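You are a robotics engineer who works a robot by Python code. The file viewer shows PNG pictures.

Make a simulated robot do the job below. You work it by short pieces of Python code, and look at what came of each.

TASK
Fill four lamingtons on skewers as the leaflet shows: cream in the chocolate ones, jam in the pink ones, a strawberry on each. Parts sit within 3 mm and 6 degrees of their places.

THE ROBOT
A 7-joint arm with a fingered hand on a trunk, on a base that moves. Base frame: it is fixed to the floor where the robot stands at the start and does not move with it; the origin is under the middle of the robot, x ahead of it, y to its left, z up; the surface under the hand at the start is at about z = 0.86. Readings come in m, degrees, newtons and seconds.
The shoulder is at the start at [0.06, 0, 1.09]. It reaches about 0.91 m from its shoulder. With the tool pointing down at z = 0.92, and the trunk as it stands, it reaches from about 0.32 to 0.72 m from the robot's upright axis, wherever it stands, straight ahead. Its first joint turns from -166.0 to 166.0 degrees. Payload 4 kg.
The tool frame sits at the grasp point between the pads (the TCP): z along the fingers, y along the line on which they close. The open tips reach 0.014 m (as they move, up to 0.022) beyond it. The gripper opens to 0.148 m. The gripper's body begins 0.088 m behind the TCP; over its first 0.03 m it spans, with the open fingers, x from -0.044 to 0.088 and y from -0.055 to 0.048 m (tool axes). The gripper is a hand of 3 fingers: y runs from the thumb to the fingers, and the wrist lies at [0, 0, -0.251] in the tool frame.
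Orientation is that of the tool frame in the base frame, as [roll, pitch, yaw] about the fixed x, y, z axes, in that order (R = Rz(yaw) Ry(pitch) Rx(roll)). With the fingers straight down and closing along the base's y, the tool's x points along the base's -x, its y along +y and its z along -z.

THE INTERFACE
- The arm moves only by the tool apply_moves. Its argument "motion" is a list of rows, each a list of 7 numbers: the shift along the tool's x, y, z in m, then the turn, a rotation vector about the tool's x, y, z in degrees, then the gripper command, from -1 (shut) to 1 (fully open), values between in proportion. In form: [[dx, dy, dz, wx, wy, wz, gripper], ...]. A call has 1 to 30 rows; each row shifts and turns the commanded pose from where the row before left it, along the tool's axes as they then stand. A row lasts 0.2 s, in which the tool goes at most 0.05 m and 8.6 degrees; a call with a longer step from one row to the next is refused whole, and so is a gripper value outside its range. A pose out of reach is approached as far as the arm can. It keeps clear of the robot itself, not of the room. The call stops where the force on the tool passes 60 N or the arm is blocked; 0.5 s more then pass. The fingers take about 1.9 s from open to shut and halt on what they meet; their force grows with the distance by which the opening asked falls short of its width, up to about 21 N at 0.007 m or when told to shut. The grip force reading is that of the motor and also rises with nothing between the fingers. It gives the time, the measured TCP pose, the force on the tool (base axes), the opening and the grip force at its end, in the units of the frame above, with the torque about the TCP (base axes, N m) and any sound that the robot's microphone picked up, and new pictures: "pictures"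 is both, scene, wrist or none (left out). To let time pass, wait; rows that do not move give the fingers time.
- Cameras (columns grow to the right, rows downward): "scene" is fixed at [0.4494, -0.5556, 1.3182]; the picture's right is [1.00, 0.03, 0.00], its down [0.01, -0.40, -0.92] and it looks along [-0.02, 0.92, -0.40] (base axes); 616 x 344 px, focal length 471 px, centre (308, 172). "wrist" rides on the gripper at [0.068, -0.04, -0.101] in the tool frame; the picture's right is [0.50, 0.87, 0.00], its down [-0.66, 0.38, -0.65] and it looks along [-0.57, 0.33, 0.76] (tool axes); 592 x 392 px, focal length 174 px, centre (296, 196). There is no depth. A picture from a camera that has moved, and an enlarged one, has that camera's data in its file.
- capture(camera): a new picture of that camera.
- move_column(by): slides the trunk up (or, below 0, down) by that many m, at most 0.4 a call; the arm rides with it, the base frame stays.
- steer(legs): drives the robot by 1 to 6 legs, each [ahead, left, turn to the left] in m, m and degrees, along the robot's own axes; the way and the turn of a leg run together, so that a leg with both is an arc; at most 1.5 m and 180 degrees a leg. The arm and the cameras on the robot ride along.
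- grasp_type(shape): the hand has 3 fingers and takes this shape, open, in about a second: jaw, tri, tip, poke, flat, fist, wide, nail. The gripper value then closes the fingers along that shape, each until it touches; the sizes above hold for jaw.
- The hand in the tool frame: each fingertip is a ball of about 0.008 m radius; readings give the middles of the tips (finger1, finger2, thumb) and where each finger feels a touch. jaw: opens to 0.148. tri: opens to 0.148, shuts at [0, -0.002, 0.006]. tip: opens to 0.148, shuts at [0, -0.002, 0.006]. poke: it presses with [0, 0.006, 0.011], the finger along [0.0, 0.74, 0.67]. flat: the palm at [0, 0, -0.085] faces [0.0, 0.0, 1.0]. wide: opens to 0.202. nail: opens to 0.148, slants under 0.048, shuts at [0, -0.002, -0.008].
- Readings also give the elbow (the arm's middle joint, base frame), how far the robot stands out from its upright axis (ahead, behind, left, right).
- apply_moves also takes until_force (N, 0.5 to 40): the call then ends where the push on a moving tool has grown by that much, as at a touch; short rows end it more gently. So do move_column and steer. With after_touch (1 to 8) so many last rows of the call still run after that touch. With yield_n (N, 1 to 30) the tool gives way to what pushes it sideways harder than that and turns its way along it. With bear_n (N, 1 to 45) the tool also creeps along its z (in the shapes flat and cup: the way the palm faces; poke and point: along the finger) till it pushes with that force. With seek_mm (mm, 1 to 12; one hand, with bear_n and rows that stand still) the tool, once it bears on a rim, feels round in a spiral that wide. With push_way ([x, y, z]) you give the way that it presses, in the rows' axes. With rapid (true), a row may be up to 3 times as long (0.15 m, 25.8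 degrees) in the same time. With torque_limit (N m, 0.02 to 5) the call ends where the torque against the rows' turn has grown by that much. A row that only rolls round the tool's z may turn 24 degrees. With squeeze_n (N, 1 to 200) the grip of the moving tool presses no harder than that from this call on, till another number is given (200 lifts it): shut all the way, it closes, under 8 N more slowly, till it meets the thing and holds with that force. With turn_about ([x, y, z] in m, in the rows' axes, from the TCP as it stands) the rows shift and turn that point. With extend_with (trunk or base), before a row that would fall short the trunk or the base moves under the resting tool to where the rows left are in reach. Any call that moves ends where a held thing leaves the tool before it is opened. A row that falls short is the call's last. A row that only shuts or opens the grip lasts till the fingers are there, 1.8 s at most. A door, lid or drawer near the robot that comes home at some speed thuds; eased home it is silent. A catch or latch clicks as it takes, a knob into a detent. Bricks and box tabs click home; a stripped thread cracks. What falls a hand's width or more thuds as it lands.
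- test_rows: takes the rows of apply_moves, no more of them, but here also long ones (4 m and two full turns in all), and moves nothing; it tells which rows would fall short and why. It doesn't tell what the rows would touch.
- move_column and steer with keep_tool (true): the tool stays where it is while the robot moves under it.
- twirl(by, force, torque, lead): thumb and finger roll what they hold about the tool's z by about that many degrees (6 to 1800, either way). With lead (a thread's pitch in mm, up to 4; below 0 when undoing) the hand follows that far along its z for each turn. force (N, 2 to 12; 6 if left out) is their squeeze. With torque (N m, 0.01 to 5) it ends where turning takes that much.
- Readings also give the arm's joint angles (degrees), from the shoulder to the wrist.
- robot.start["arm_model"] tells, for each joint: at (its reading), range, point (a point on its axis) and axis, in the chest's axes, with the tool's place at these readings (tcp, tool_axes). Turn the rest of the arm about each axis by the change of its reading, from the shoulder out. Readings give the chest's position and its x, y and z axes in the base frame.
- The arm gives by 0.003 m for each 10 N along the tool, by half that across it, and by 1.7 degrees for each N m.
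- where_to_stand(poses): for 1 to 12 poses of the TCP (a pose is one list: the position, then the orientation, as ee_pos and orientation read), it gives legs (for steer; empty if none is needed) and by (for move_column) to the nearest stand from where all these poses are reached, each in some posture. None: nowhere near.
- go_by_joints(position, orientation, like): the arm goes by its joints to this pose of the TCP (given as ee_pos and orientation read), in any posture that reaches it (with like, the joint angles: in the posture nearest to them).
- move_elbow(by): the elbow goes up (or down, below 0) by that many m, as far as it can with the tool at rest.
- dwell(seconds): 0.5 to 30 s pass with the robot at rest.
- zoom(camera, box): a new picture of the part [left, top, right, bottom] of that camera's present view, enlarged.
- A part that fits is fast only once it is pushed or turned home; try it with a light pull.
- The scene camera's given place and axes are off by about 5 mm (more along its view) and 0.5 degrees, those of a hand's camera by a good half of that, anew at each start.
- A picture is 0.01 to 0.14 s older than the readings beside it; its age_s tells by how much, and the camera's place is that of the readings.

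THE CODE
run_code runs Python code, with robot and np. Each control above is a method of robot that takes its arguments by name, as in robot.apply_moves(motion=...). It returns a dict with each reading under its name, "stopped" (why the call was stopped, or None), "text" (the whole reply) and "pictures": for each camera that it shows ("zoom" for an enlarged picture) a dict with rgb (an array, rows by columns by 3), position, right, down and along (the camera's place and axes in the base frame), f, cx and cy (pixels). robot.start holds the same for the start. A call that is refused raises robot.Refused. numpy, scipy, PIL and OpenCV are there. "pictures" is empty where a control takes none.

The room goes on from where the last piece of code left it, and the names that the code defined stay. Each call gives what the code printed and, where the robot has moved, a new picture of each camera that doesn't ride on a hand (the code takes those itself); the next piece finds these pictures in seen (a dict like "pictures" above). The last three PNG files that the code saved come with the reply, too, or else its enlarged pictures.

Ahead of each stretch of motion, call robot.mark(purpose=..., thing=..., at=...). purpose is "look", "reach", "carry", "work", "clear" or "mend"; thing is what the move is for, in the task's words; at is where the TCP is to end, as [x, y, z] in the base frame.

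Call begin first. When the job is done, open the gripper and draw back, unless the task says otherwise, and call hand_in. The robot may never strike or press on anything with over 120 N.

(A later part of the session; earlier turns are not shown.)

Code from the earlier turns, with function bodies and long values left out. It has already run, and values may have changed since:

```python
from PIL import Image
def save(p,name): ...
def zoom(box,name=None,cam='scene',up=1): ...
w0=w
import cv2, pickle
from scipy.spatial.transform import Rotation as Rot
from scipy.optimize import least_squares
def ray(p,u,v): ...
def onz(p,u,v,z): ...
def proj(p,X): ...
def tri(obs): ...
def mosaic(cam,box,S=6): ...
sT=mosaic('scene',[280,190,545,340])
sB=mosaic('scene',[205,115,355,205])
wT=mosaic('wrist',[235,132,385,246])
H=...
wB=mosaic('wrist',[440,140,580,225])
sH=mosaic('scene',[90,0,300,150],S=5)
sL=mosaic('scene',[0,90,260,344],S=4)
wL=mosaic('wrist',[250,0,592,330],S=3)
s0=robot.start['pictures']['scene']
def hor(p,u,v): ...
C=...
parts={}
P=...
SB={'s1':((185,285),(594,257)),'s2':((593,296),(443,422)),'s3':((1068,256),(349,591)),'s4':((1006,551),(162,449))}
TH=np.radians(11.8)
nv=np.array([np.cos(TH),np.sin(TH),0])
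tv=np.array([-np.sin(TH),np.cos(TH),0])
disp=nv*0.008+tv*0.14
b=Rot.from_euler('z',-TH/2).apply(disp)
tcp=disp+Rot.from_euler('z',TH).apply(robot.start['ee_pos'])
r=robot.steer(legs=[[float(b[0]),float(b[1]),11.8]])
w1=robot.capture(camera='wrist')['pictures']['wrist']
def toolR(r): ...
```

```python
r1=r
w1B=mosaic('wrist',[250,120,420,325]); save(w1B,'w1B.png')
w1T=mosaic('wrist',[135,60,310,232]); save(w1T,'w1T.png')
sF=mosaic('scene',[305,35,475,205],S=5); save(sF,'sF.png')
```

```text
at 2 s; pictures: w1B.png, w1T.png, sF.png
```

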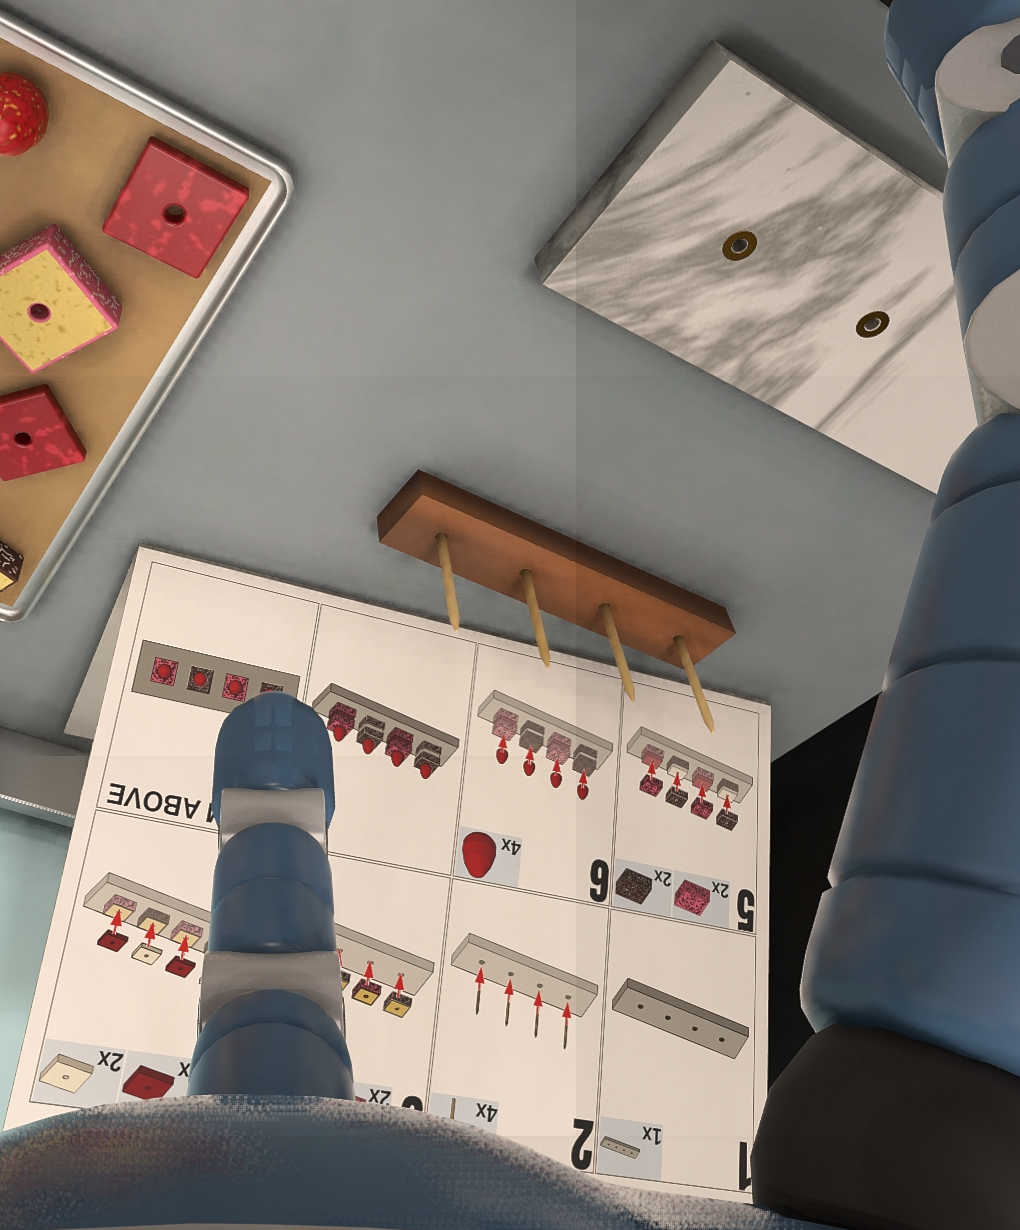

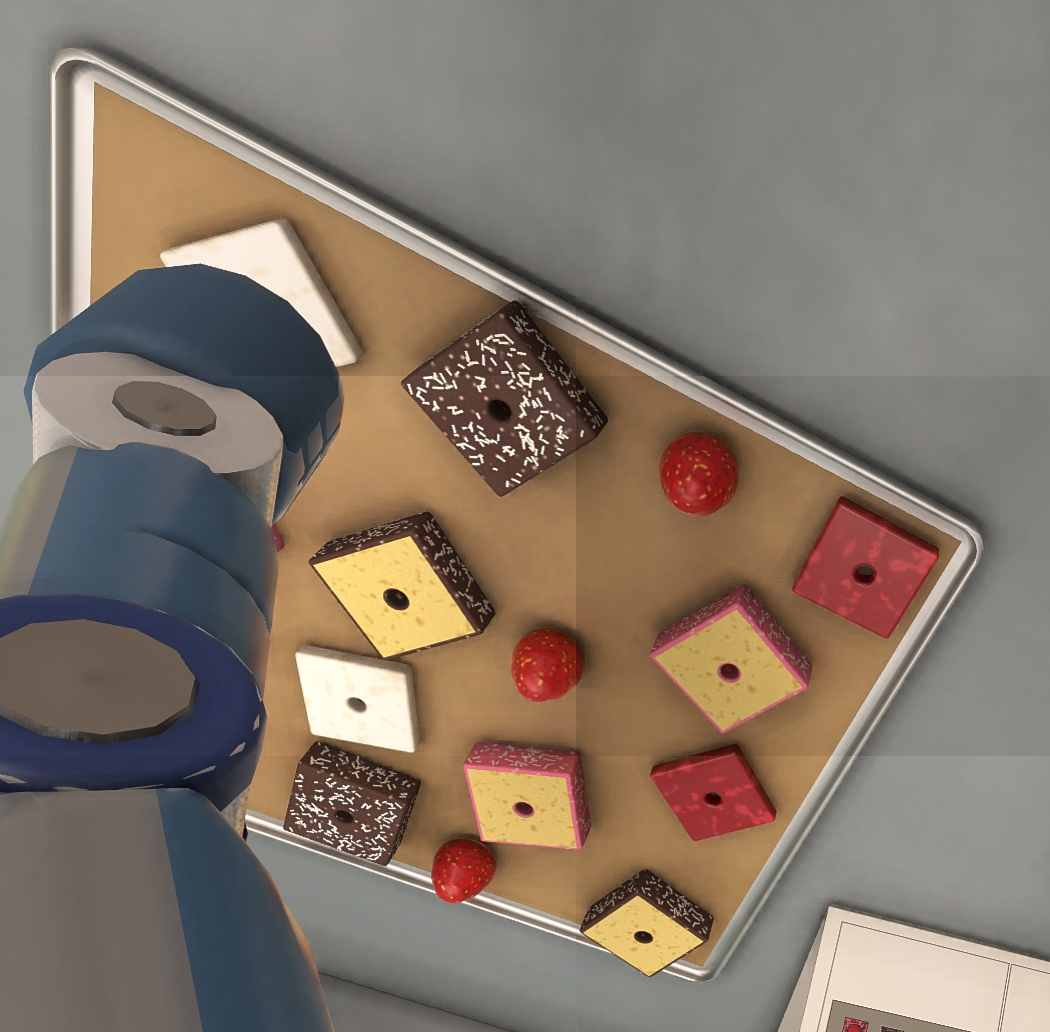

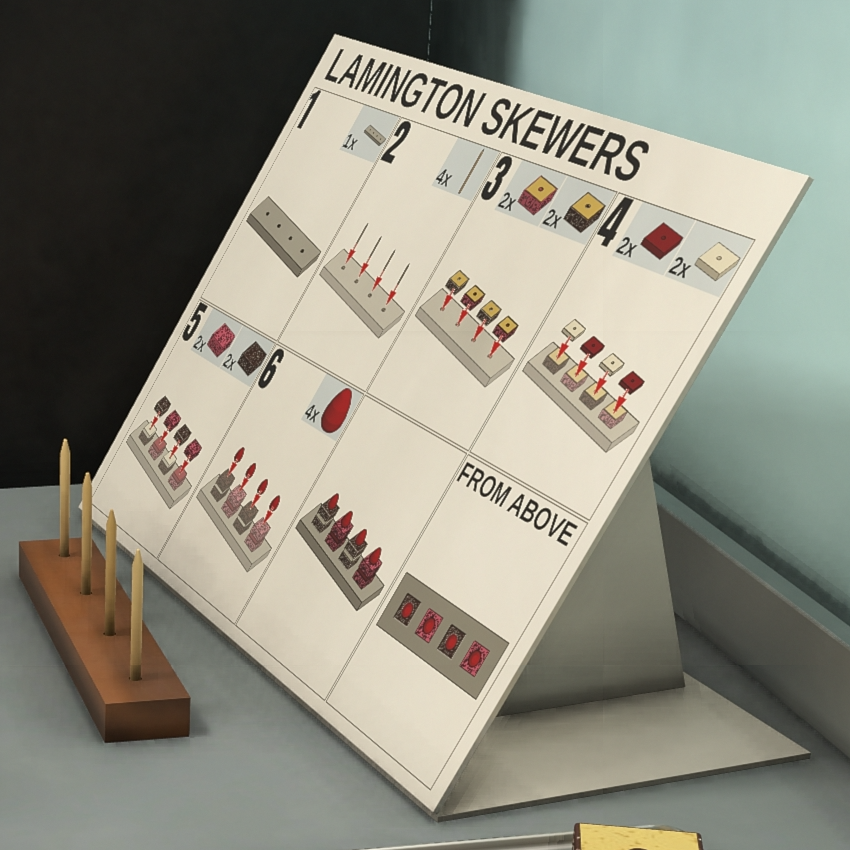

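```python
OBS=[]  # (shot id, picture, point id, u, v, sigma px)
def add(shot,p,d,sig=1.5):
    q={k:p[k] for k in('position','right','down','along','f','cx','cy')}
    for k,(u,v) in d.items(): OBS.append((shot,q,k,u+.5,v+.5,sig))
add('S',sT,{k:a for k,(a,b) in H.items()}); add('w0',wT,{k:b for k,(a,b) in H.items()})
add('S',sT,{'pap1':(264,836),'pap2':(64,162)}); add('w0',wT,{'pap1':(136,60),'pap2':(811,266)})
add('w1',w1T,{'pap1':(95,83),'pap2':(961,541),'ctA':(499,410),'cbA':(396,598),'crB':(356,704),'ctB':(344,816),'pbB':(523,808),'pbA':(730,671),'jamA':(864,573),'jamB':(713,798),'cbB':(643,937)})
add('S',sB,{'h1':(199,151),'h2':(209,213),'h3':(220,282),'h4':(233,360),'c1':(75,117),'c2':(309,103),'c3':(395,416),'c4':(89,440),
  'k1':(678,46),'k2':(705,86),'k3':(734,131),'k4':(766,179),'rk1':(828,357),'rk2':(727,364),'b3':(397,468),'b4':(94,493)})
add('w0',wB,{'h1':(437.5,331),'h2':(317.5,292),'c1':(655,276),'c2':(405,433)})
add('w1',w1B,{'h4':(739,245),'h3':(872,324),'c4':(730,58),'c3':(543,285),'k4':(456,631),'k3':(547,667),'k2':(632,701),'k1':(712,732),'rk1':(379,542),'rk2':(420,496),'b4':(716,41),'b3':(534,261)})
add('S',sF,{'L1':(432,788),'L2':(327,700),'L3':(467,454),'L4':(199,302)},2); add('w1',w1B,{'L1':(152,562),'L2':(320,604),'L4':(754,937)},2)
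def camM(p): return np.c_[p['right'],p['down'],p['along']]
CAL={'S':np.zeros(6),'W':np.zeros(6)}; SHOT={}; PT={}
def corr(p,kind,cal=None,sh=None):
    c=CAL[kind] if cal is None else cal
    M=camM(p); pos=p['position']+M@c[:3]; M=M@Rot.from_rotvec(c[3:]).as_matrix()
    if sh is not None: pos=pos+sh[:3]; M=Rot.from_rotvec(sh[3:]).as_matrix()@M
    q=dict(p);q.update(position=pos,right=M[:,0],down=M[:,1],along=M[:,2]);return q
EXTRA=[]
def BA(shot_sig=(0.0007,0.001),verbose=True):
    from collections import Counter
    cnt=Counter(o[2] for o in OBS); obs=[o for o in OBS if cnt[o[2]]>1]
    ids=sorted({o[2] for o in obs}); shots=sorted({o[0] for o in obs}-{'S'})
    for k in ids:
        if k not in PT: PT[k]=tri([(o[1],o[3],o[4]) for o in obs if o[2]==k])[0]
    x0=np.r_[CAL['S'],CAL['W'],np.concatenate([SHOT.get(s,np.zeros(6)) for s in shots]),np.concatenate([PT[k] for k in ids])]
    pos=np.array([o[1]['position'] for o in obs]);M=np.array([camM(o[1]) for o in obs]);K=np.array([[o[1]['f'],o[1]['cx'],o[1]['cy']] for o in obs])
    uv=np.array([[o[3],o[4]] for o in obs]);sg=np.array([o[5] for o in obs]);pi=np.array([ids.index(o[2]) for o in obs])
    si=np.array([len(shots) if o[0]=='S' else shots.index(o[0]) for o in obs]);ki=np.array([0 if o[0]=='S' else 1 for o in obs]);ns=len(shots)
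    def rep(x):
        cal=x[:12].reshape(2,6);sh=np.r_[x[12:12+6*ns].reshape(-1,6),np.zeros((1,6))];P=x[12+6*ns:].reshape(-1,3)
        po=pos+np.einsum('nij,nj->ni',M,cal[ki,:3])+sh[si,:3]
        MM=Rot.from_rotvec(sh[:,3:]).as_matrix()[si]@M@Rot.from_rotvec(cal[:,3:]).as_matrix()[ki]
        c=np.einsum('nji,nj->ni',MM,P[pi]-po)
        return K[:,1:]+K[:,:1]*c[:,:2]/c[:,2:]-uv,cal,sh,P
    def f(x):
        e,cal,sh,P=rep(x);D=dict(zip(ids,P))
        ex=[g(D) for g in EXTRA]
        return np.r_[(e/sg[:,None]).ravel(),cal[0]/[.004,.004,.008,.007,.007,.007],cal[1]/[.0025,.0025,.004,.004,.004,.004],(sh[:-1]/np.repeat(shot_sig,3)).ravel(),np.hstack(ex) if ex else []]
    s=least_squares(f,x0,x_scale=1e-3,loss='soft_l1',f_scale=2)
    e,cal,sh,P=rep(s.x);CAL['S'],CAL['W']=cal
    SHOT.update(dict(zip(shots,sh)));PT.update(dict(zip(ids,P)))
    cov=np.sqrt(np.diag(np.linalg.inv(s.jac.T@s.jac)));sd=dict(zip(ids,cov[12+6*ns:].reshape(-1,3)))
    if verbose:
        print('rms',np.sqrt((e**2).mean()),'S',cal[0],'W',cal[1],'sdW',cov[6:12])
        for o,ee in zip(obs,e):
            if np.abs(ee).max()>2.5*o[5]: print('  out',o[0],o[2],ee)
    return sd
EXTRA.append(lambda D:np.array([D[k][2]-D['h4'][2] for k in('h1','h2','h3','c1','c2','c3','c4')])/0.0003)
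EXTRA.append(lambda D:np.array([D[k][2]-D['k4'][2] for k in('k1','k2','k3')])/0.0005)
EXTRA.append(lambda D:np.array([D[k][2]-D['cbA'][2] for k in('pbA','cbB','pbB','ctA','ctB','ptA','ptB')])/0.0004)
EXTRA.append(lambda D:np.array([D['b3'][2]-D['pap1'][2]+0.0015,D['b4'][2]-D['pap2'][2]+0.0015])/0.001)
sd=BA()
for k in PT: print(k,PT[k],'n,t',np.round([PT[k]@nv,PT[k]@tv],4),sd[k])
print(SHOT)
```

```text
rms 0.5968289152471973 S [-0.0017  0.0017  0.0024  0.0039 -0.0003  0.0014] W [-0.0002  0.001  -0.0002 -0.     -0.0005 -0.0014] sdW [0.0022 0.0023 0.0031 0.0028 0.0027 0.0026]
L1 [0.6024 0.3596 0.8726] n,t [0.6632 0.2288] [0.0042 0.0041 0.004 ]
L2 [0.5664 0.4533 0.8723] n,t [0.6472 0.3279] [0.0042 0.0047 0.0041]
L4 [0.5183 0.7585 0.9854] n,t [0.6624 0.6364] [0.0046 0.0077 0.0042]
b3 [0.3423 0.375  0.862 ] n,t [0.4118 0.297 ] [0.0031 0.0038 0.0038]
b4 [0.2346 0.3526 0.8615] n,t [0.3018 0.2972] [0.0029 0.0036 0.0039]
c1 [0.1585 0.703  0.8834] n,t [0.2989 0.6557] [0.0036 0.0059 0.0038]
c2 [0.266  0.7269 0.8834] n,t [0.409  0.6571] [0.0037 0.006  0.0038]
c3 [0.3422 0.3745 0.8833] n,t [0.4116 0.2966] [0.0031 0.0038 0.0038]
c4 [0.235  0.3503 0.8834] n,t [0.3017 0.2948] [0.0029 0.0036 0.0038]
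cbA [0.5586 0.0964 0.8839] n,t [ 0.5665 -0.0198] [0.0036 0.003  0.0036]
cbB [0.6726 0.279  0.884 ] n,t [0.7155 0.1355] [0.0044 0.0037 0.0037]
crA [0.4856 0.0134 0.8736] n,t [ 0.4781 -0.0862] [0.0032 0.0028 0.0037]
crB [0.6332 0.103  0.8734] n,t [ 0.6409 -0.0287] [0.004  0.0031 0.0037]
ctA [0.4569 0.0941 0.8839] n,t [ 0.4665 -0.0013] [0.0031 0.0028 0.0036]
ctB [0.694  0.1241 0.8837] n,t [ 0.7047 -0.0204] [0.0043 0.0032 0.0037]
h1 [0.2247 0.6563 0.8834] n,t [0.3541 0.5965] [0.0035 0.0055 0.0038]
h2 [0.2418 0.5779 0.8834] n,t [0.3549 0.5163] [0.0033 0.005  0.0038]
h3 [0.2588 0.4995 0.8834] n,t [0.3555 0.436 ] [0.0032 0.0045 0.0038]
h4 [0.2759 0.4212 0.8834] n,t [0.3562 0.3558] [0.0031 0.004  0.0038]
jamA [0.4252 0.2378 0.8742] n,t [0.4648 0.1458] [0.0032 0.0032 0.0037]
jamB [0.5724 0.2572 0.8737] n,t [0.6129 0.1347] [0.0038 0.0034 0.0038]
k1 [0.4428 0.621  0.9457] n,t [0.5604 0.5173] [0.0039 0.0054 0.0037]
k2 [0.4544 0.5662 0.9457] n,t [0.5606 0.4613] [0.0038 0.005  0.0037]
k3 [0.4657 0.5111 0.9456] n,t [0.5604 0.4051] [0.0037 0.0046 0.0037]
k4 [0.4772 0.4563 0.9456] n,t [0.5604 0.3491] [0.0037 0.0043 0.0037]
pap1 [ 0.4559 -0.0509  0.8641] n,t [ 0.4359 -0.1431] [0.0031 0.0027 0.0037]
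pap2 [0.3916 0.2619 0.8639] n,t [0.4369 0.1762] [0.0031 0.0033 0.0038]
pbA [0.4971 0.2201 0.884 ] n,t [0.5316 0.1138] [0.0034 0.0032 0.0036]
pbB [0.6305 0.1881 0.8839] n,t [0.6557 0.0552] [0.004  0.0033 0.0037]
ptA [0.5795 0.0146 0.8838] n,t [ 0.5702 -0.1042] [0.0036 0.0029 0.0036]
ptB [0.7071 0.0321 0.8838] n,t [ 0.6987 -0.1132] [0.0044 0.0031 0.0037]
rk1 [0.5018 0.4356 0.8809] n,t [0.5803 0.3238] [0.0038 0.0043 0.0039]
rk2 [0.4633 0.4265 0.8818] n,t [0.5408 0.3228] [0.0036 0.0042 0.0039]
{'w0': array([ 0.0001, -0.    ,  0.0004,  0.0004, -0.0001, -0.0004]), 'w1': array([-0.    ,  0.    , -0.0003, -0.0004, -0.    ,  0.0004])}
at 2 s; pictures: none, as the robot has not moved
```

```python
from scipy.spatial.transform import Slerp
def Ryaw(y): return Rot.from_euler('xyz',[180,0,y],degrees=True).as_matrix()
def gv(w): return float(np.clip(2*w/0.148-1,-1,1))
ST=dict(p=np.array([0.3003,0.1840,1.1694]),R=Ryaw(191.42),g=1.0)
LOG=[]
def yawof(R): return np.degrees(np.arctan2(R[1,0],R[0,0]))%360
def plan(wps,R1=None,g1=None,v=0.04,blend=0.03,rspan=(0,1),gspan=(0,0.8),acc=0.014,vend=None):
    """rounded polyline from the commanded pose, eased; returns list of (p,R,g)"""
    P=[ST['p']]+[np.array(w,float) for w in wps]; pts=[P[0]]
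    for i in range(1,len(P)-1):
        a,b,c=P[i-1],P[i],P[i+1];la,lc=np.linalg.norm(b-a),np.linalg.norm(c-b)
        bl=blend[i-1] if np.ndim(blend) else blend
        s=b+(a-b)/la*min(bl,la*0.5);e=b+(c-b)/lc*min(bl,lc*0.5)
        pts+=[(1-t)**2*s+2*t*(1-t)*b+t*t*e for t in np.linspace(0,1,12)]
    pts.append(P[-1]);pts=np.array(pts);S=np.r_[0,np.cumsum(np.linalg.norm(np.diff(pts,axis=0),axis=1)+1e-9)];L=S[-1]
    R0=ST['R'];R1=R0 if R1 is None else R1;g0=ST['g'];g1=g0 if g1 is None else g1
    rv=Rot.from_matrix(R0.T@R1).as_rotvec();A=np.degrees(np.linalg.norm(rv))
    for n in range(1,200):
        k=np.arange(n);w=np.minimum(np.minimum(acc*(k+0.6),acc*0.8*(n-k-0.4)),v)
        if w.sum()<L: continue
        s=np.cumsum(w)/w.sum()
        fr=np.clip((s-rspan[0])/(rspan[1]-rspan[0]),0,1)
        if np.max(np.diff(np.r_[0,fr]))*A<=8.3: break
    fg=np.clip((s-gspan[0])/(gspan[1]-gspan[0]),0,1)
    return [(np.array([np.interp(si*L,S,pts[:,j]) for j in range(3)]),R0@Rot.from_rotvec(rv*f).as_matrix(),g0+(g1-g0)*h) for si,f,h in zip(s,fr,fg)]
def torows(path):
    p,R=ST['p'],ST['R'];rows=[]
    for q,Q,g in path:
        rows.append([float(x) for x in np.r_[R.T@(q-p),np.degrees(Rot.from_matrix(R.T@Q).as_rotvec()),g]]);p,R=q,Q
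    return rows
def show(r):
    print('t',r['clock'],'pos',r['ee_pos'],'err mm',np.round(1000*(np.array(r['ee_pos'])-ST['p']),1),'ori',r['orientation'],'F',r['ft_force'],'w',r['grip_width'],'gf',r['gripper_force'],'stop',r['stopped'])
    known=('clock','ee_pos','orientation','ft_','grip_width','gripper_force','shape','fingertips','joint angles','elbow','trunk travel','robot x','stands out','chest')
    for l in r['text'].split('\n'):
        if not l.startswith(known): print('   >',l)
def run(path,**kw):
    global last
    while path:
        part,path=path[:30],path[30:]
        r=robot.apply_moves(motion=torows(part),**kw)
        if r['stopped']:
            ST.update(p=np.array(r['ee_pos']),R=part[-1][1] if np.allclose(part[-1][1],ST['R']) else toolR(r),g=part[-1][2]);break
        ST.update(p=part[-1][0],R=part[-1][1],g=part[-1][2])
    last=r;LOG.append((ST['p'].copy(),ST['R'].copy(),{k:v for k,v in r.items() if k!='pictures'}));show(r);return r
def go(wps,yaw=None,w=None,kw={},**k):
    return run(plan(wps,None if yaw is None else Ryaw(yaw),None if w is None else gv(w),**k),**kw)
def mark(p,t,at): robot.mark(purpose=p,thing=t,at=[float(x) for x in at])
def wcap(name='w.png'):
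    w=robot.capture(camera='wrist')['pictures']['wrist']
    if name: Image.fromarray(w['rgb']).resize((1184,784),Image.LANCZOS).save(name)
    return w
tgt=np.array([0.4772,0.4563,0.975])
path=plan([tgt+[0,0,0.05],tgt],Ryaw(192.3),gv(0.04),blend=0.05)
print(len(path),robot.test_rows(motion=torows(path))['text'])
mark('reach','skewer',[0.4772,0.4563,0.918])
r=run(path); print(r['fingertips'],r['joint angles'],r['chest position'])
w2=wcap(); print(ST['R'].T@(w2['position']-ST['p']))
```

```text
13 every row is in reach
fingertips at the last pose, as now bent (base frame): [[0.399, 0.481, 0.969], [0.538, 0.511, 0.969], [0.495, 0.376, 0.969]]
t 4.9 pos [0.4768, 0.4548, 0.9733] err mm [-0.4 -1.5 -1.7] ori [-179.9, -0.2, -167.6] F [-0.1, -0.2, 0.0] w 0.0389 gf 0.1 stop None
   > joints allow a turn about the tool's z of: [280.0, -140.0]
[[0.0236, 0.013, 0.0064], [-0.0248, 0.0136, 0.006], [-0.0002, -0.0277, 0.006]] [-43.6, 40.1, -31.8, 80.5, 21.9, 65.7, -82.2] [-0.0195, 0.137, 1.0897]
[ 0.0704 -0.0409 -0.1006]
at 5 s; pictures: scene, w.png
```

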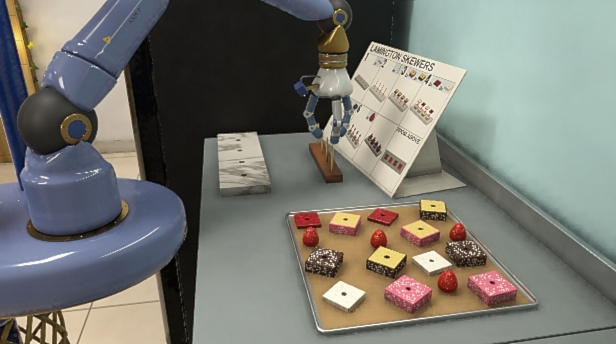

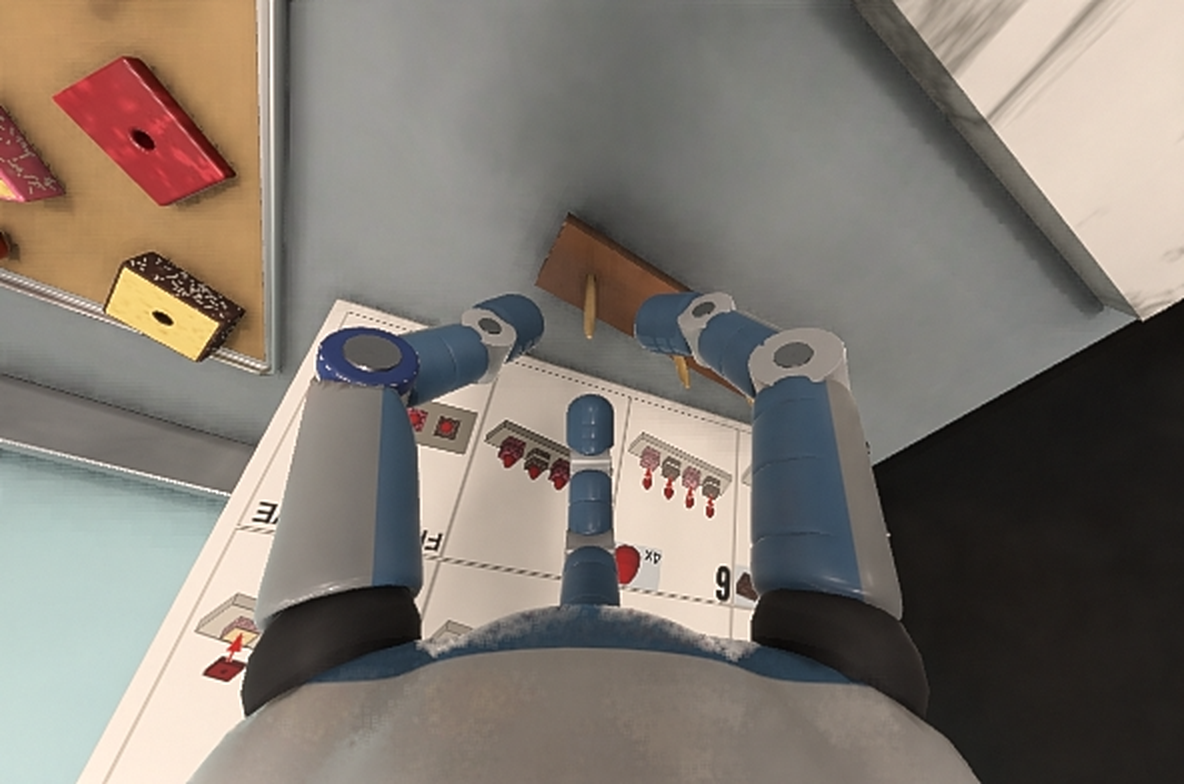

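```python
r2=r
w2A=mosaic('wrist',[225,95,385,245]); save(w2A,'a.png')
w2T=mosaic('wrist',[20,20,185,195],S=5); save(w2T,'b.png')
s2=mosaic('scene',[290,65,385,190]); save(s2,'c.png')
```

```text
at 5 s; pictures: a.png, b.png, c.png
```

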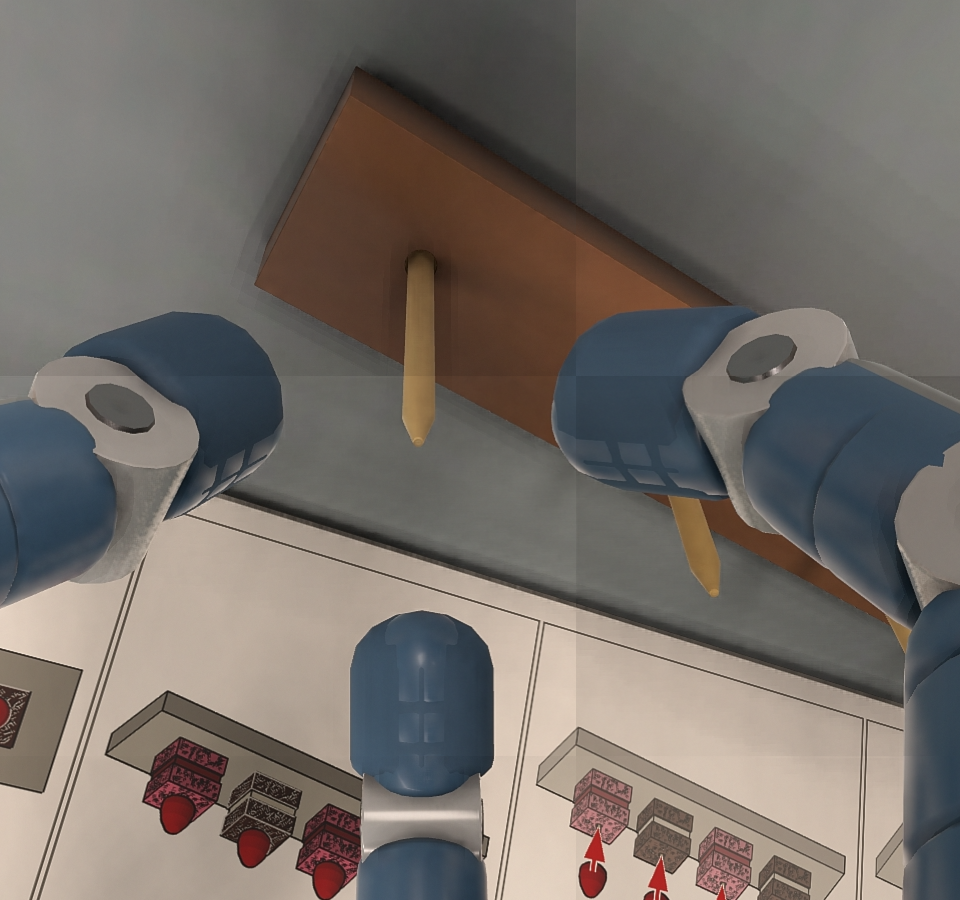

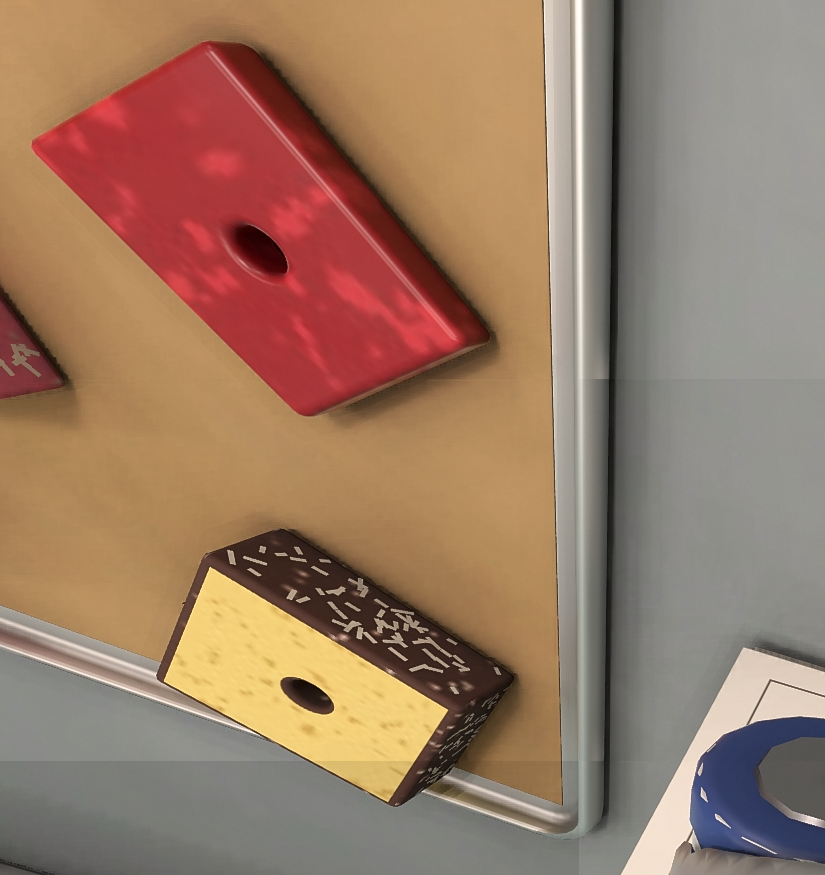

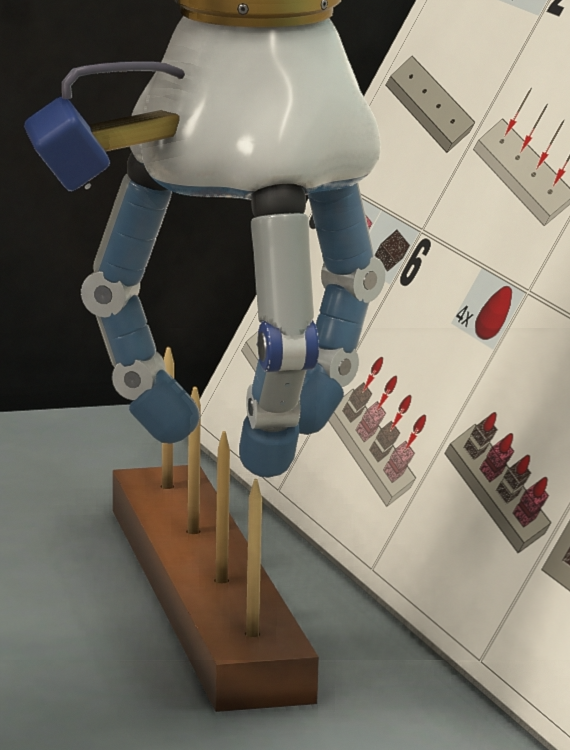

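```python
add('w2',w2A,{'k4':(418,440),'k3':(714,592),'rk1':(256,285),'rk2':(350,98),'L1':(187,515),'L2':(541,623)},2)
add('w2',w2T,{'jamB':(255,252),'cbB':(306,695)},2)
sd=BA()
for k in('k4','k3','h1','h4','b3','pap1'): print(k,PT[k],sd[k])
print(SHOT['w2'])
def tips(r,p=None,R=None):
    p=np.array(r['ee_pos']) if p is None else p; R=toolR(r) if R is None else R
    return p+np.array(r['fingertips'])@R.T
def draw(p,pts,name,rad=None,col=(0,255,0),im=None):
    im=p['rgb'].copy() if im is None else im
    for X in pts:
        u,v=proj(p,X);d=(X-p['position'])@p['along']
        cv2.circle(im,(int(u),int(v)),2,col,-1)
        if rad: cv2.circle(im,(int(u),int(v)),int(rad*p['f']/d),col,1)
    if name: Image.fromarray(im).save(name)
    return im
T=tips(r2);print(T,T.mean(0))
draw(corr(w2A,'W',sh=SHOT['w2']),T,'a.png',0.008);im=draw(corr(s2,'S'),T,None,0.008);Image.fromarray(im[300:550,80:400]).resize((960,750),Image.LANCZOS).save('b.png')
```

```text
rms 15.609530650410015 S [-0.0014 -0.0011  0.0025  0.0012 -0.      0.0038] W [-0.0002 -0.0003  0.0004 -0.0033 -0.0024 -0.0007] sdW [0.0022 0.0022 0.003  0.0022 0.0019 0.0023]
  out S L1 [-3.1635 37.824 ]
  out S L2 [-8.492  29.7202]
  out w1 L1 [136.9033  10.8104]
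  out w1 L2 [141.0004  12.4312]
k4 [0.4777 0.4543 0.946 ] [0.0026 0.0027 0.0031]
k3 [0.4665 0.5089 0.946 ] [0.0026 0.0029 0.0031]
h1 [0.2265 0.6523 0.8847] [0.0026 0.0038 0.0031]
h4 [0.277  0.4191 0.8847] [0.0024 0.0028 0.0031]
b3 [0.3431 0.3734 0.8631] [0.0024 0.0028 0.003 ]
pap1 [ 0.4559 -0.0509  0.8651] [0.0025 0.0026 0.0029]
[-0.0001  0.0002 -0.0001  0.0003 -0.0001 -0.0009]
[[0.4509 0.4624 0.967 ]
 [0.4981 0.4734 0.9672]
 [0.4829 0.4278 0.9673]] [0.4773 0.4545 0.9672]
at 5 s; pictures: a.png, b.png
```

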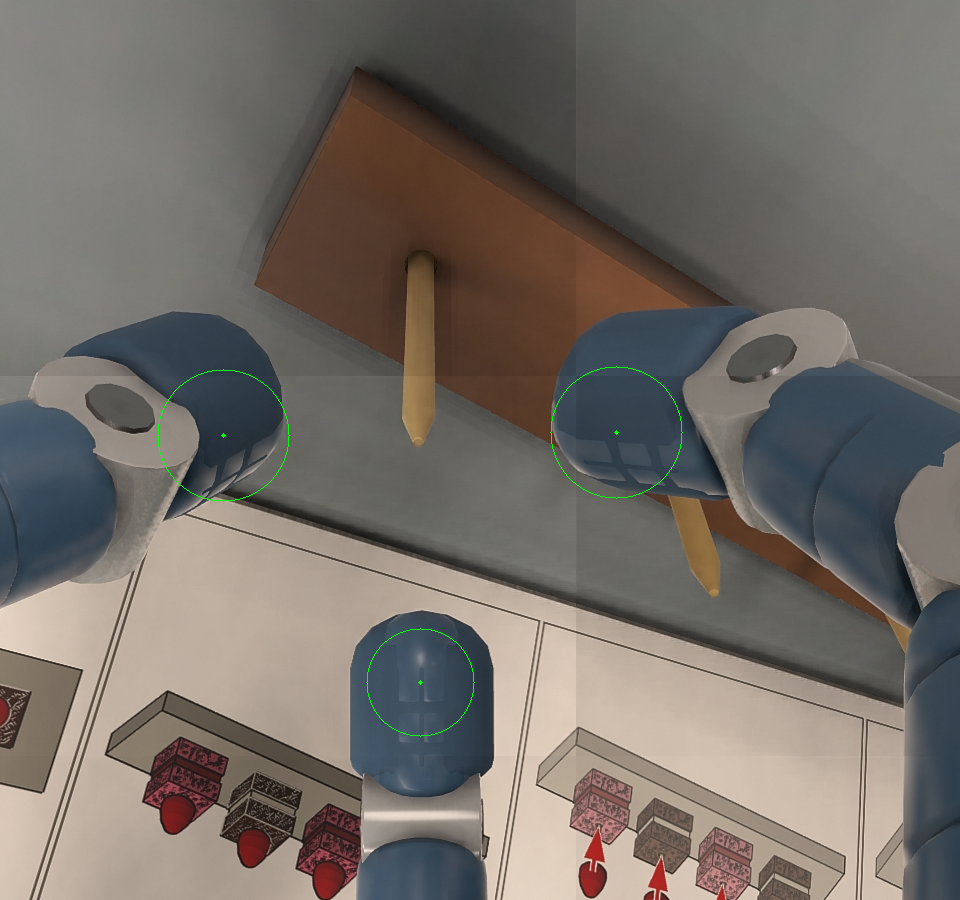

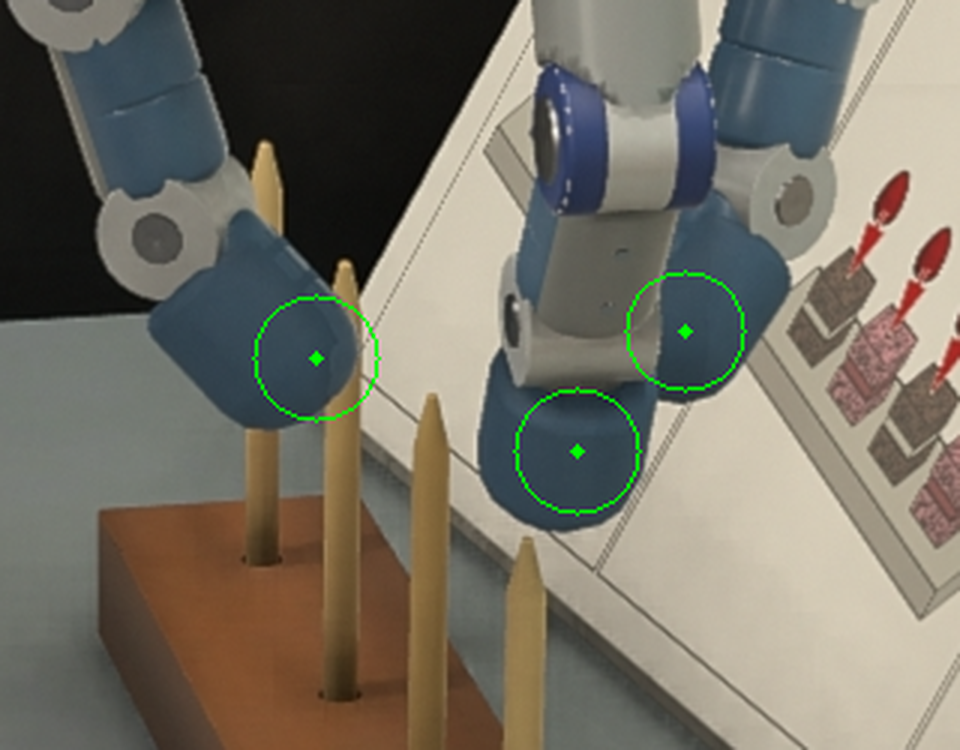

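```python
OBS[:]=[o for o in OBS if not(o[0]=='w2' and o[2] in('L1','L2'))]
for k in('L1','L2'): PT.pop(k)
m0=np.array([0.0685,-0.0395,-0.101]); _r=np.array([0.5,np.sqrt(.75),0]);_a=np.array([-0.5649,0.3262,0.758]);_a-=_r*(_a@_r);_a/=np.linalg.norm(_a);M0=np.c_[_r,np.cross(_a,_r),_a]
POSE={}
def setshot(name,r,w):
    Rc=Rot.from_matrix(camM(w)@M0.T);R=Rot.from_quat([Rc.as_quat(),Rot.from_matrix(toolR(r)).as_quat()]).mean().as_matrix()
    pc=w['position']-R@m0;p=(pc+np.array(r['ee_pos']))/2;POSE[name]=(p,R)
    print(name,'tool',p,'cam-ee mm',1000*(pc-r['ee_pos']),'rot diff deg',np.degrees((Rc*Rot.from_matrix(toolR(r)).inv()).as_rotvec()))
setshot('w0',robot.start,w0);setshot('w1',r1,w1);setshot('w2',r2,w2)
# observation: (shot, pic, id, u, v, sig[, hand shot]); ids that begin with '@' are fixed in the tool frame ('@-' mirrored in x)
def addh(shot,cam,p,d,sig=1.5):
    q={k:p[k] for k in('position','right','down','along','f','cx','cy')}
    for k,(u,v) in d.items(): OBS.append(('S' if cam=='S' else shot,q,k,u+.5,v+.5,sig,shot))
def toolpose(s):
    p,R=POSE[s];sh=SHOT.get(s,np.zeros(6));return p+sh[:3],Rot.from_rotvec(sh[3:]).as_matrix()@R
def wcam(pic,pose):
    p,R=toolpose(pose) if isinstance(pose,str) else pose
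    M=R@M0;q=dict(pic);q.update(position=p+R@m0,right=M[:,0],down=M[:,1],along=M[:,2]);return corr(q,'W')
def scam(pic): return corr(pic,'S')
def BA(shot_sig=(0.0005,0.0008),verbose=True):
    from collections import Counter
    key=lambda k:k.replace('@-','@')
    cnt=Counter(key(o[2]) for o in OBS); obs=[o for o in OBS if cnt[key(o[2])]>1]
    ids=sorted({key(o[2]) for o in obs}); shots=sorted(POSE);ns=len(shots)
    for k in ids:
        if k not in PT: PT[k]=np.array([0.03,0.01,-0.02]) if k[0]=='@' else tri([(o[1],o[3],o[4]) for o in obs if o[2]==k])[0]
    x0=np.r_[CAL['S'],CAL['W'],np.concatenate([SHOT.get(s,np.zeros(6)) for s in shots]),np.concatenate([PT[k] for k in ids])]
    K=np.array([[o[1]['f'],o[1]['cx'],o[1]['cy']] for o in obs]);uv=np.array([[o[3],o[4]] for o in obs]);sg=np.array([o[5] for o in obs])
    pi=np.array([ids.index(key(o[2])) for o in obs]);si=np.array([ns if o[0]=='S' else shots.index(o[0]) for o in obs])
    hm=np.array([o[2][0]=='@' for o in obs]);hi=np.array([shots.index(o[6]) if len(o)>6 else 0 for o in obs]);mir=np.array([[-1 if o[2][:2]=='@-' else 1,1,1] for o in obs])
    TP=np.array([POSE[s][0] for s in shots]);TR=np.array([POSE[s][1] for s in shots]);MS=camM(s0)
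    def rep(x):
        cal=x[:12].reshape(2,6);sh=x[12:12+6*ns].reshape(-1,6);P=x[12+6*ns:].reshape(-1,3)
        tp=TP+sh[:,:3];tR=Rot.from_rotvec(sh[:,3:]).as_matrix()@TR;dR=Rot.from_rotvec(cal[:,3:]).as_matrix()
        cp=np.r_[tp+tR@(m0+M0@cal[1,:3]),[s0['position']+MS@cal[0,:3]]];cM=np.r_[tR@(M0@dR[1]),[MS@dR[0]]]
        X=P[pi]*mir;X=np.where(hm[:,None],tp[hi]+np.einsum('nij,nj->ni',tR[hi],X),X)
        c=np.einsum('nji,nj->ni',cM[si],X-cp[si])
        return K[:,1:]+K[:,:1]*c[:,:2]/c[:,2:]-uv,cal,sh,P
    def f(x):
        e,cal,sh,P=rep(x);D=dict(zip(ids,P));ex=[g(D) for g in EXTRA]
        return np.r_[(e/sg[:,None]).ravel(),cal[0]/[.004,.004,.008,.007,.007,.007],cal[1]/[.0025,.0025,.004,.004,.004,.004],(sh/np.repeat(shot_sig,3)).ravel(),np.hstack(ex)]
    s=least_squares(f,x0,x_scale=1e-3,loss='soft_l1',f_scale=2,max_nfev=40)
    e,cal,sh,P=rep(s.x);CAL['S'],CAL['W']=cal
    SHOT.update(dict(zip(shots,sh)));PT.update(dict(zip(ids,P)))
    cov=np.sqrt(np.diag(np.linalg.inv(s.jac.T@s.jac)));sd=dict(zip(ids,cov[12+6*ns:].reshape(-1,3)))
    if verbose:
        print('rms',np.sqrt((e**2).mean()),'S',cal[0],'W',cal[1],'sdW',cov[6:12])
        for o,ee in zip(obs,e):
            if np.abs(ee).max()>2.5*o[5]: print('  out',o[0],o[2],ee)
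    return sd
addh('w2','S',s2,{'@d40':(132.3,379.3),'@-d40':(344.3,367),'@m40':(102,294),'@-m40':(369,281)},1.2)
addh('w2','W',w2A,{'@d40':(762,358)},2.5);addh('w2','W',w2,{'@m40':(793/2-.25,354/2-.25)},0.7)
addh('w0','S',sH,{'@mo':(356,291),'@do':(340,420),'@-mo':(881,293),'@-do':(928,423)},2)
addh('w0','W',wL,{'@do':(526,382),'@mo':(568,519)},2)
sd=BA()
for k in('k4','k3','h1','h4','b3','pap1','@d40','@m40','@do','@mo'): print(k,PT[k],sd[k])
p,R=toolpose('w2');print(p,PT['k4']-p)
T=tips(r2,p,R)
draw(wcam(w2A,'w2'),T,'a.png',0.008);im=draw(scam(s2),T,None,0.008);Image.fromarray(im[300:550,80:400]).resize((960,750),Image.LANCZOS).save('b.png')
```

```text
w0 tool [ 0.3233 -0.0191  1.1684] cam-ee mm [-0.5356  0.7694  0.3997] rot diff deg [-0.0084  0.0286 -0.0388]
w1 tool [0.3002 0.1841 1.1696] cam-ee mm [-2.0065  0.1155 -0.0817] rot diff deg [ 0.0357  0.034  -0.0211]
w2 tool [0.4761 0.4546 0.9739] cam-ee mm [-1.429  -0.3952  1.1176] rot diff deg [ 0.069  -0.183   0.0078]
rms 0.5948320996094871 S [-0.0017  0.0024  0.0039  0.0043  0.0024  0.0015] W [-0.0001  0.0022  0.0013  0.0001 -0.0021  0.001 ] sdW [0.0019 0.0019 0.0024 0.0014 0.0016 0.0018]
k4 [0.4798 0.4562 0.9454] [0.0008 0.0024 0.003 ]
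k3 [0.4686 0.5109 0.9454] [0.0008 0.0024 0.003 ]
h1 [0.2282 0.6577 0.8828] [0.0011 0.0032 0.003 ]
h4 [0.2789 0.4222 0.8828] [0.0008 0.0025 0.003 ]
b3 [0.3452 0.3756 0.8617] [0.0008 0.0025 0.003 ]
pap1 [ 0.4576 -0.0505  0.864 ] [0.0008 0.0025 0.0029]
@d40 [ 0.0412  0.0135 -0.0096] [0.0002 0.0023 0.0029]
@m40 [ 0.0514  0.0187 -0.0415] [0.0003 0.0024 0.0029]
@do [ 0.0717  0.0306 -0.0162] [0.0003 0.0024 0.0029]
@mo [ 0.062   0.0241 -0.0483] [0.0003 0.0025 0.0029]
[0.476  0.4547 0.9739] [ 0.0037  0.0014 -0.0285]
at 5 s; pictures: a.png, b.png
```

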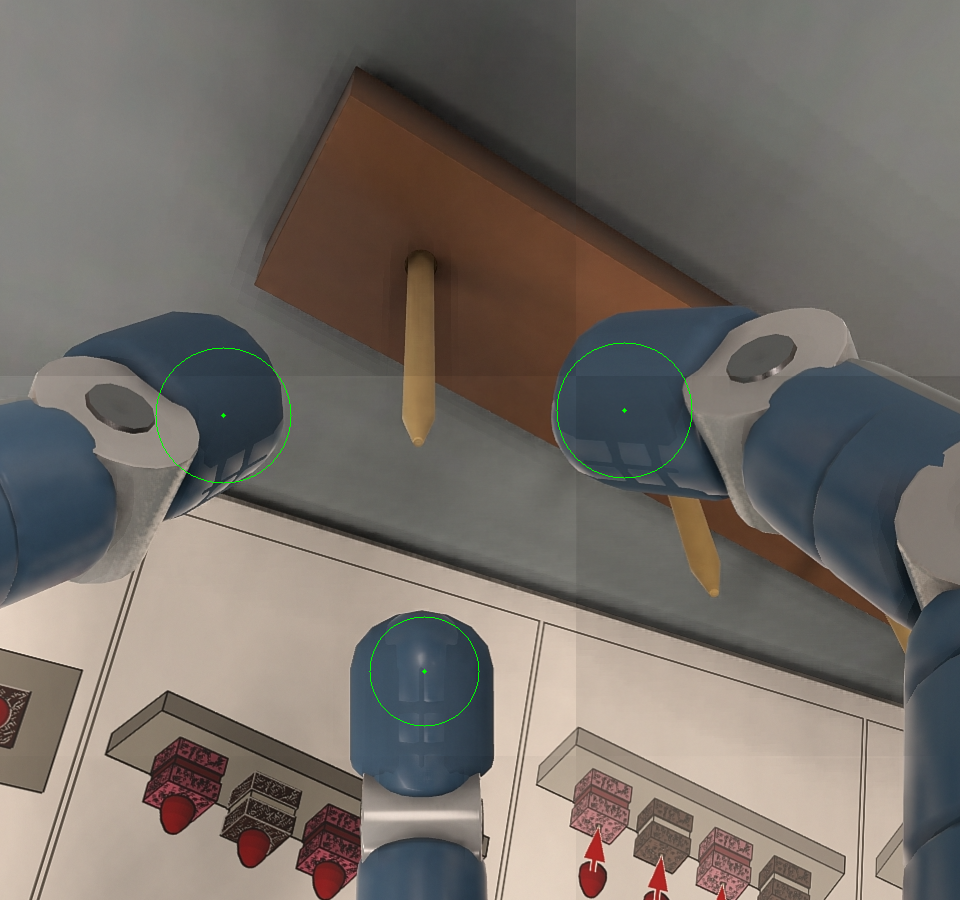

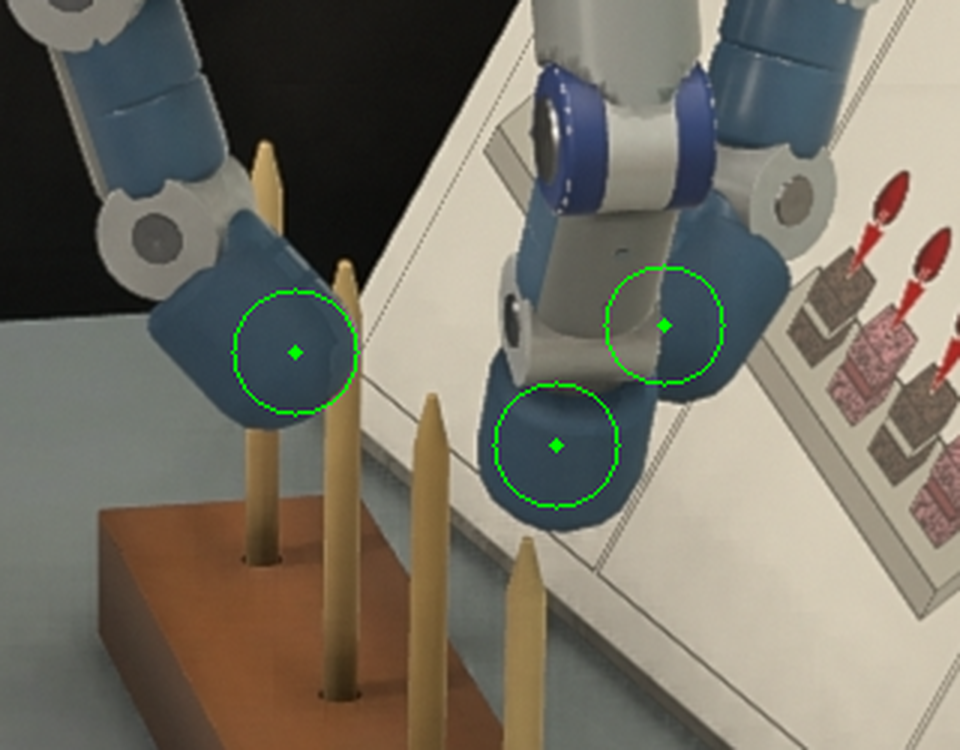

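```python
lat1=np.array([0.5,-np.sqrt(.75),0]); lat2=np.array([0.5,np.sqrt(.75),0]); rad2=np.array([-np.sqrt(.75),0.5,0])
EXTRA.append(lambda D:(np.array([D['@d40']@lat1,D['@do']@lat1])-0.0091)/0.0004)
for _ in range(2):
    addh('w2','W',w2A,{'@f2a':(422,700),'@f2b':(422.5,820)},1.5)
    addh('w0','S',sH,{'@tth':(525,652),'@tf1':(360,493),'@-tf1':(937,496)},4)
EXTRA.append(lambda D:np.r_[D['@f2a']@lat2/0.0003,D['@f2b']@lat2/0.0003,(D['@f2a']@rad2-0.022)/0.003,(D['@f2b']@rad2-0.034)/0.003,(D['@tth']-[0,-0.082,0.006])/0.001,(D['@tf1']-[0.071,0.041,0.006])/0.001])
PT.update({'@f2a':rad2*0.022,'@f2b':rad2*0.034-[0,0,0.012],'@tth':np.array([0,-0.082,0.006]),'@tf1':np.array([0.071,0.041,0.006])})
sd=BA()
for k in('k4','k3','h1','h4','b3','pap1','@d40','@do','@tth','@tf1','@f2a','@f2b'): print(k,PT[k],sd[k])
p,R=toolpose('w2');print(p,PT['k4']-p,p-ST['p'])
```

```text
rms 0.6066015081316805 S [-0.0014  0.003   0.0051  0.0042  0.002   0.001 ] W [ 0.0005  0.0016  0.0026 -0.0003 -0.0019  0.0003] sdW [0.0003 0.0007 0.0009 0.0014 0.0015 0.0017]
k4 [0.4795 0.4568 0.9442] [0.0006 0.0007 0.0012]
k3 [0.4684 0.5115 0.9442] [0.0006 0.0009 0.0013]
h1 [0.2281 0.6579 0.8816] [0.0009 0.0024 0.0013]
h4 [0.2789 0.4227 0.8816] [0.0007 0.0012 0.0013]
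b3 [0.3452 0.3762 0.8605] [0.0007 0.0013 0.0013]
pap1 [ 0.4577 -0.0497  0.8628] [0.0008 0.0008 0.0012]
@d40 [ 0.0413  0.0137 -0.0086] [0.0002 0.0004 0.0011]
@do [ 0.0717  0.031  -0.0151] [0.0003 0.0005 0.0009]
@tth [ 0.0005 -0.0822  0.0061] [0.0006 0.001  0.0008]
@tf1 [0.0723 0.0409 0.0057] [0.0005 0.0009 0.0008]
@f2a [-0.019   0.0109 -0.005 ] [0.0026 0.0015 0.0031]
@f2b [-0.0294  0.0169 -0.0151] [0.0026 0.0015 0.0025]
[0.476  0.4547 0.9739] [ 0.0036  0.0021 -0.0297] [-0.0012 -0.0016 -0.0011]
at 5 s; pictures: none, as the robot has not moved
```

```python
ST['p']=p.copy()
k=PT['k4']
mark('reach','skewer',[k[0],k[1],0.915])
path=plan([[k[0],k[1],0.955],[k[0],k[1],0.915]],g1=gv(0.022),v=0.02,acc=0.01,blend=0.01,gspan=(0.3,1))
r=run(path)
w3=wcap(None);setshot('w3',r,w3)
a=mosaic('wrist',[245,130,345,230]); save(a,'a.png'); w3A=a
s3=mosaic('scene',[295,110,365,190]); Image.fromarray(s3['rgb']).resize((840,960),Image.LANCZOS).save('b.png')
print(r['fingertips'])
```

```text
t 6.4 pos [0.482, 0.4587, 0.9147] err mm [ 2.5  1.9 -0.3] ori [-179.9, -0.2, -167.6] F [-0.1, 0.7, -0.7] w 0.0235 gf 2.2 stop None
   > joints allow a turn about the tool's z of: [280.0, -140.0]
w3 tool [0.4807 0.4588 0.9151] cam-ee mm [-2.6543  0.113   0.7126] rot diff deg [-0.0066 -0.2419 -0.0412]
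[[0.0143, 0.0084, 0.0037], [-0.0145, 0.008, 0.0043], [-0.0001, -0.0173, 0.0045]]
at 6 s; pictures: scene, a.png, b.png
```

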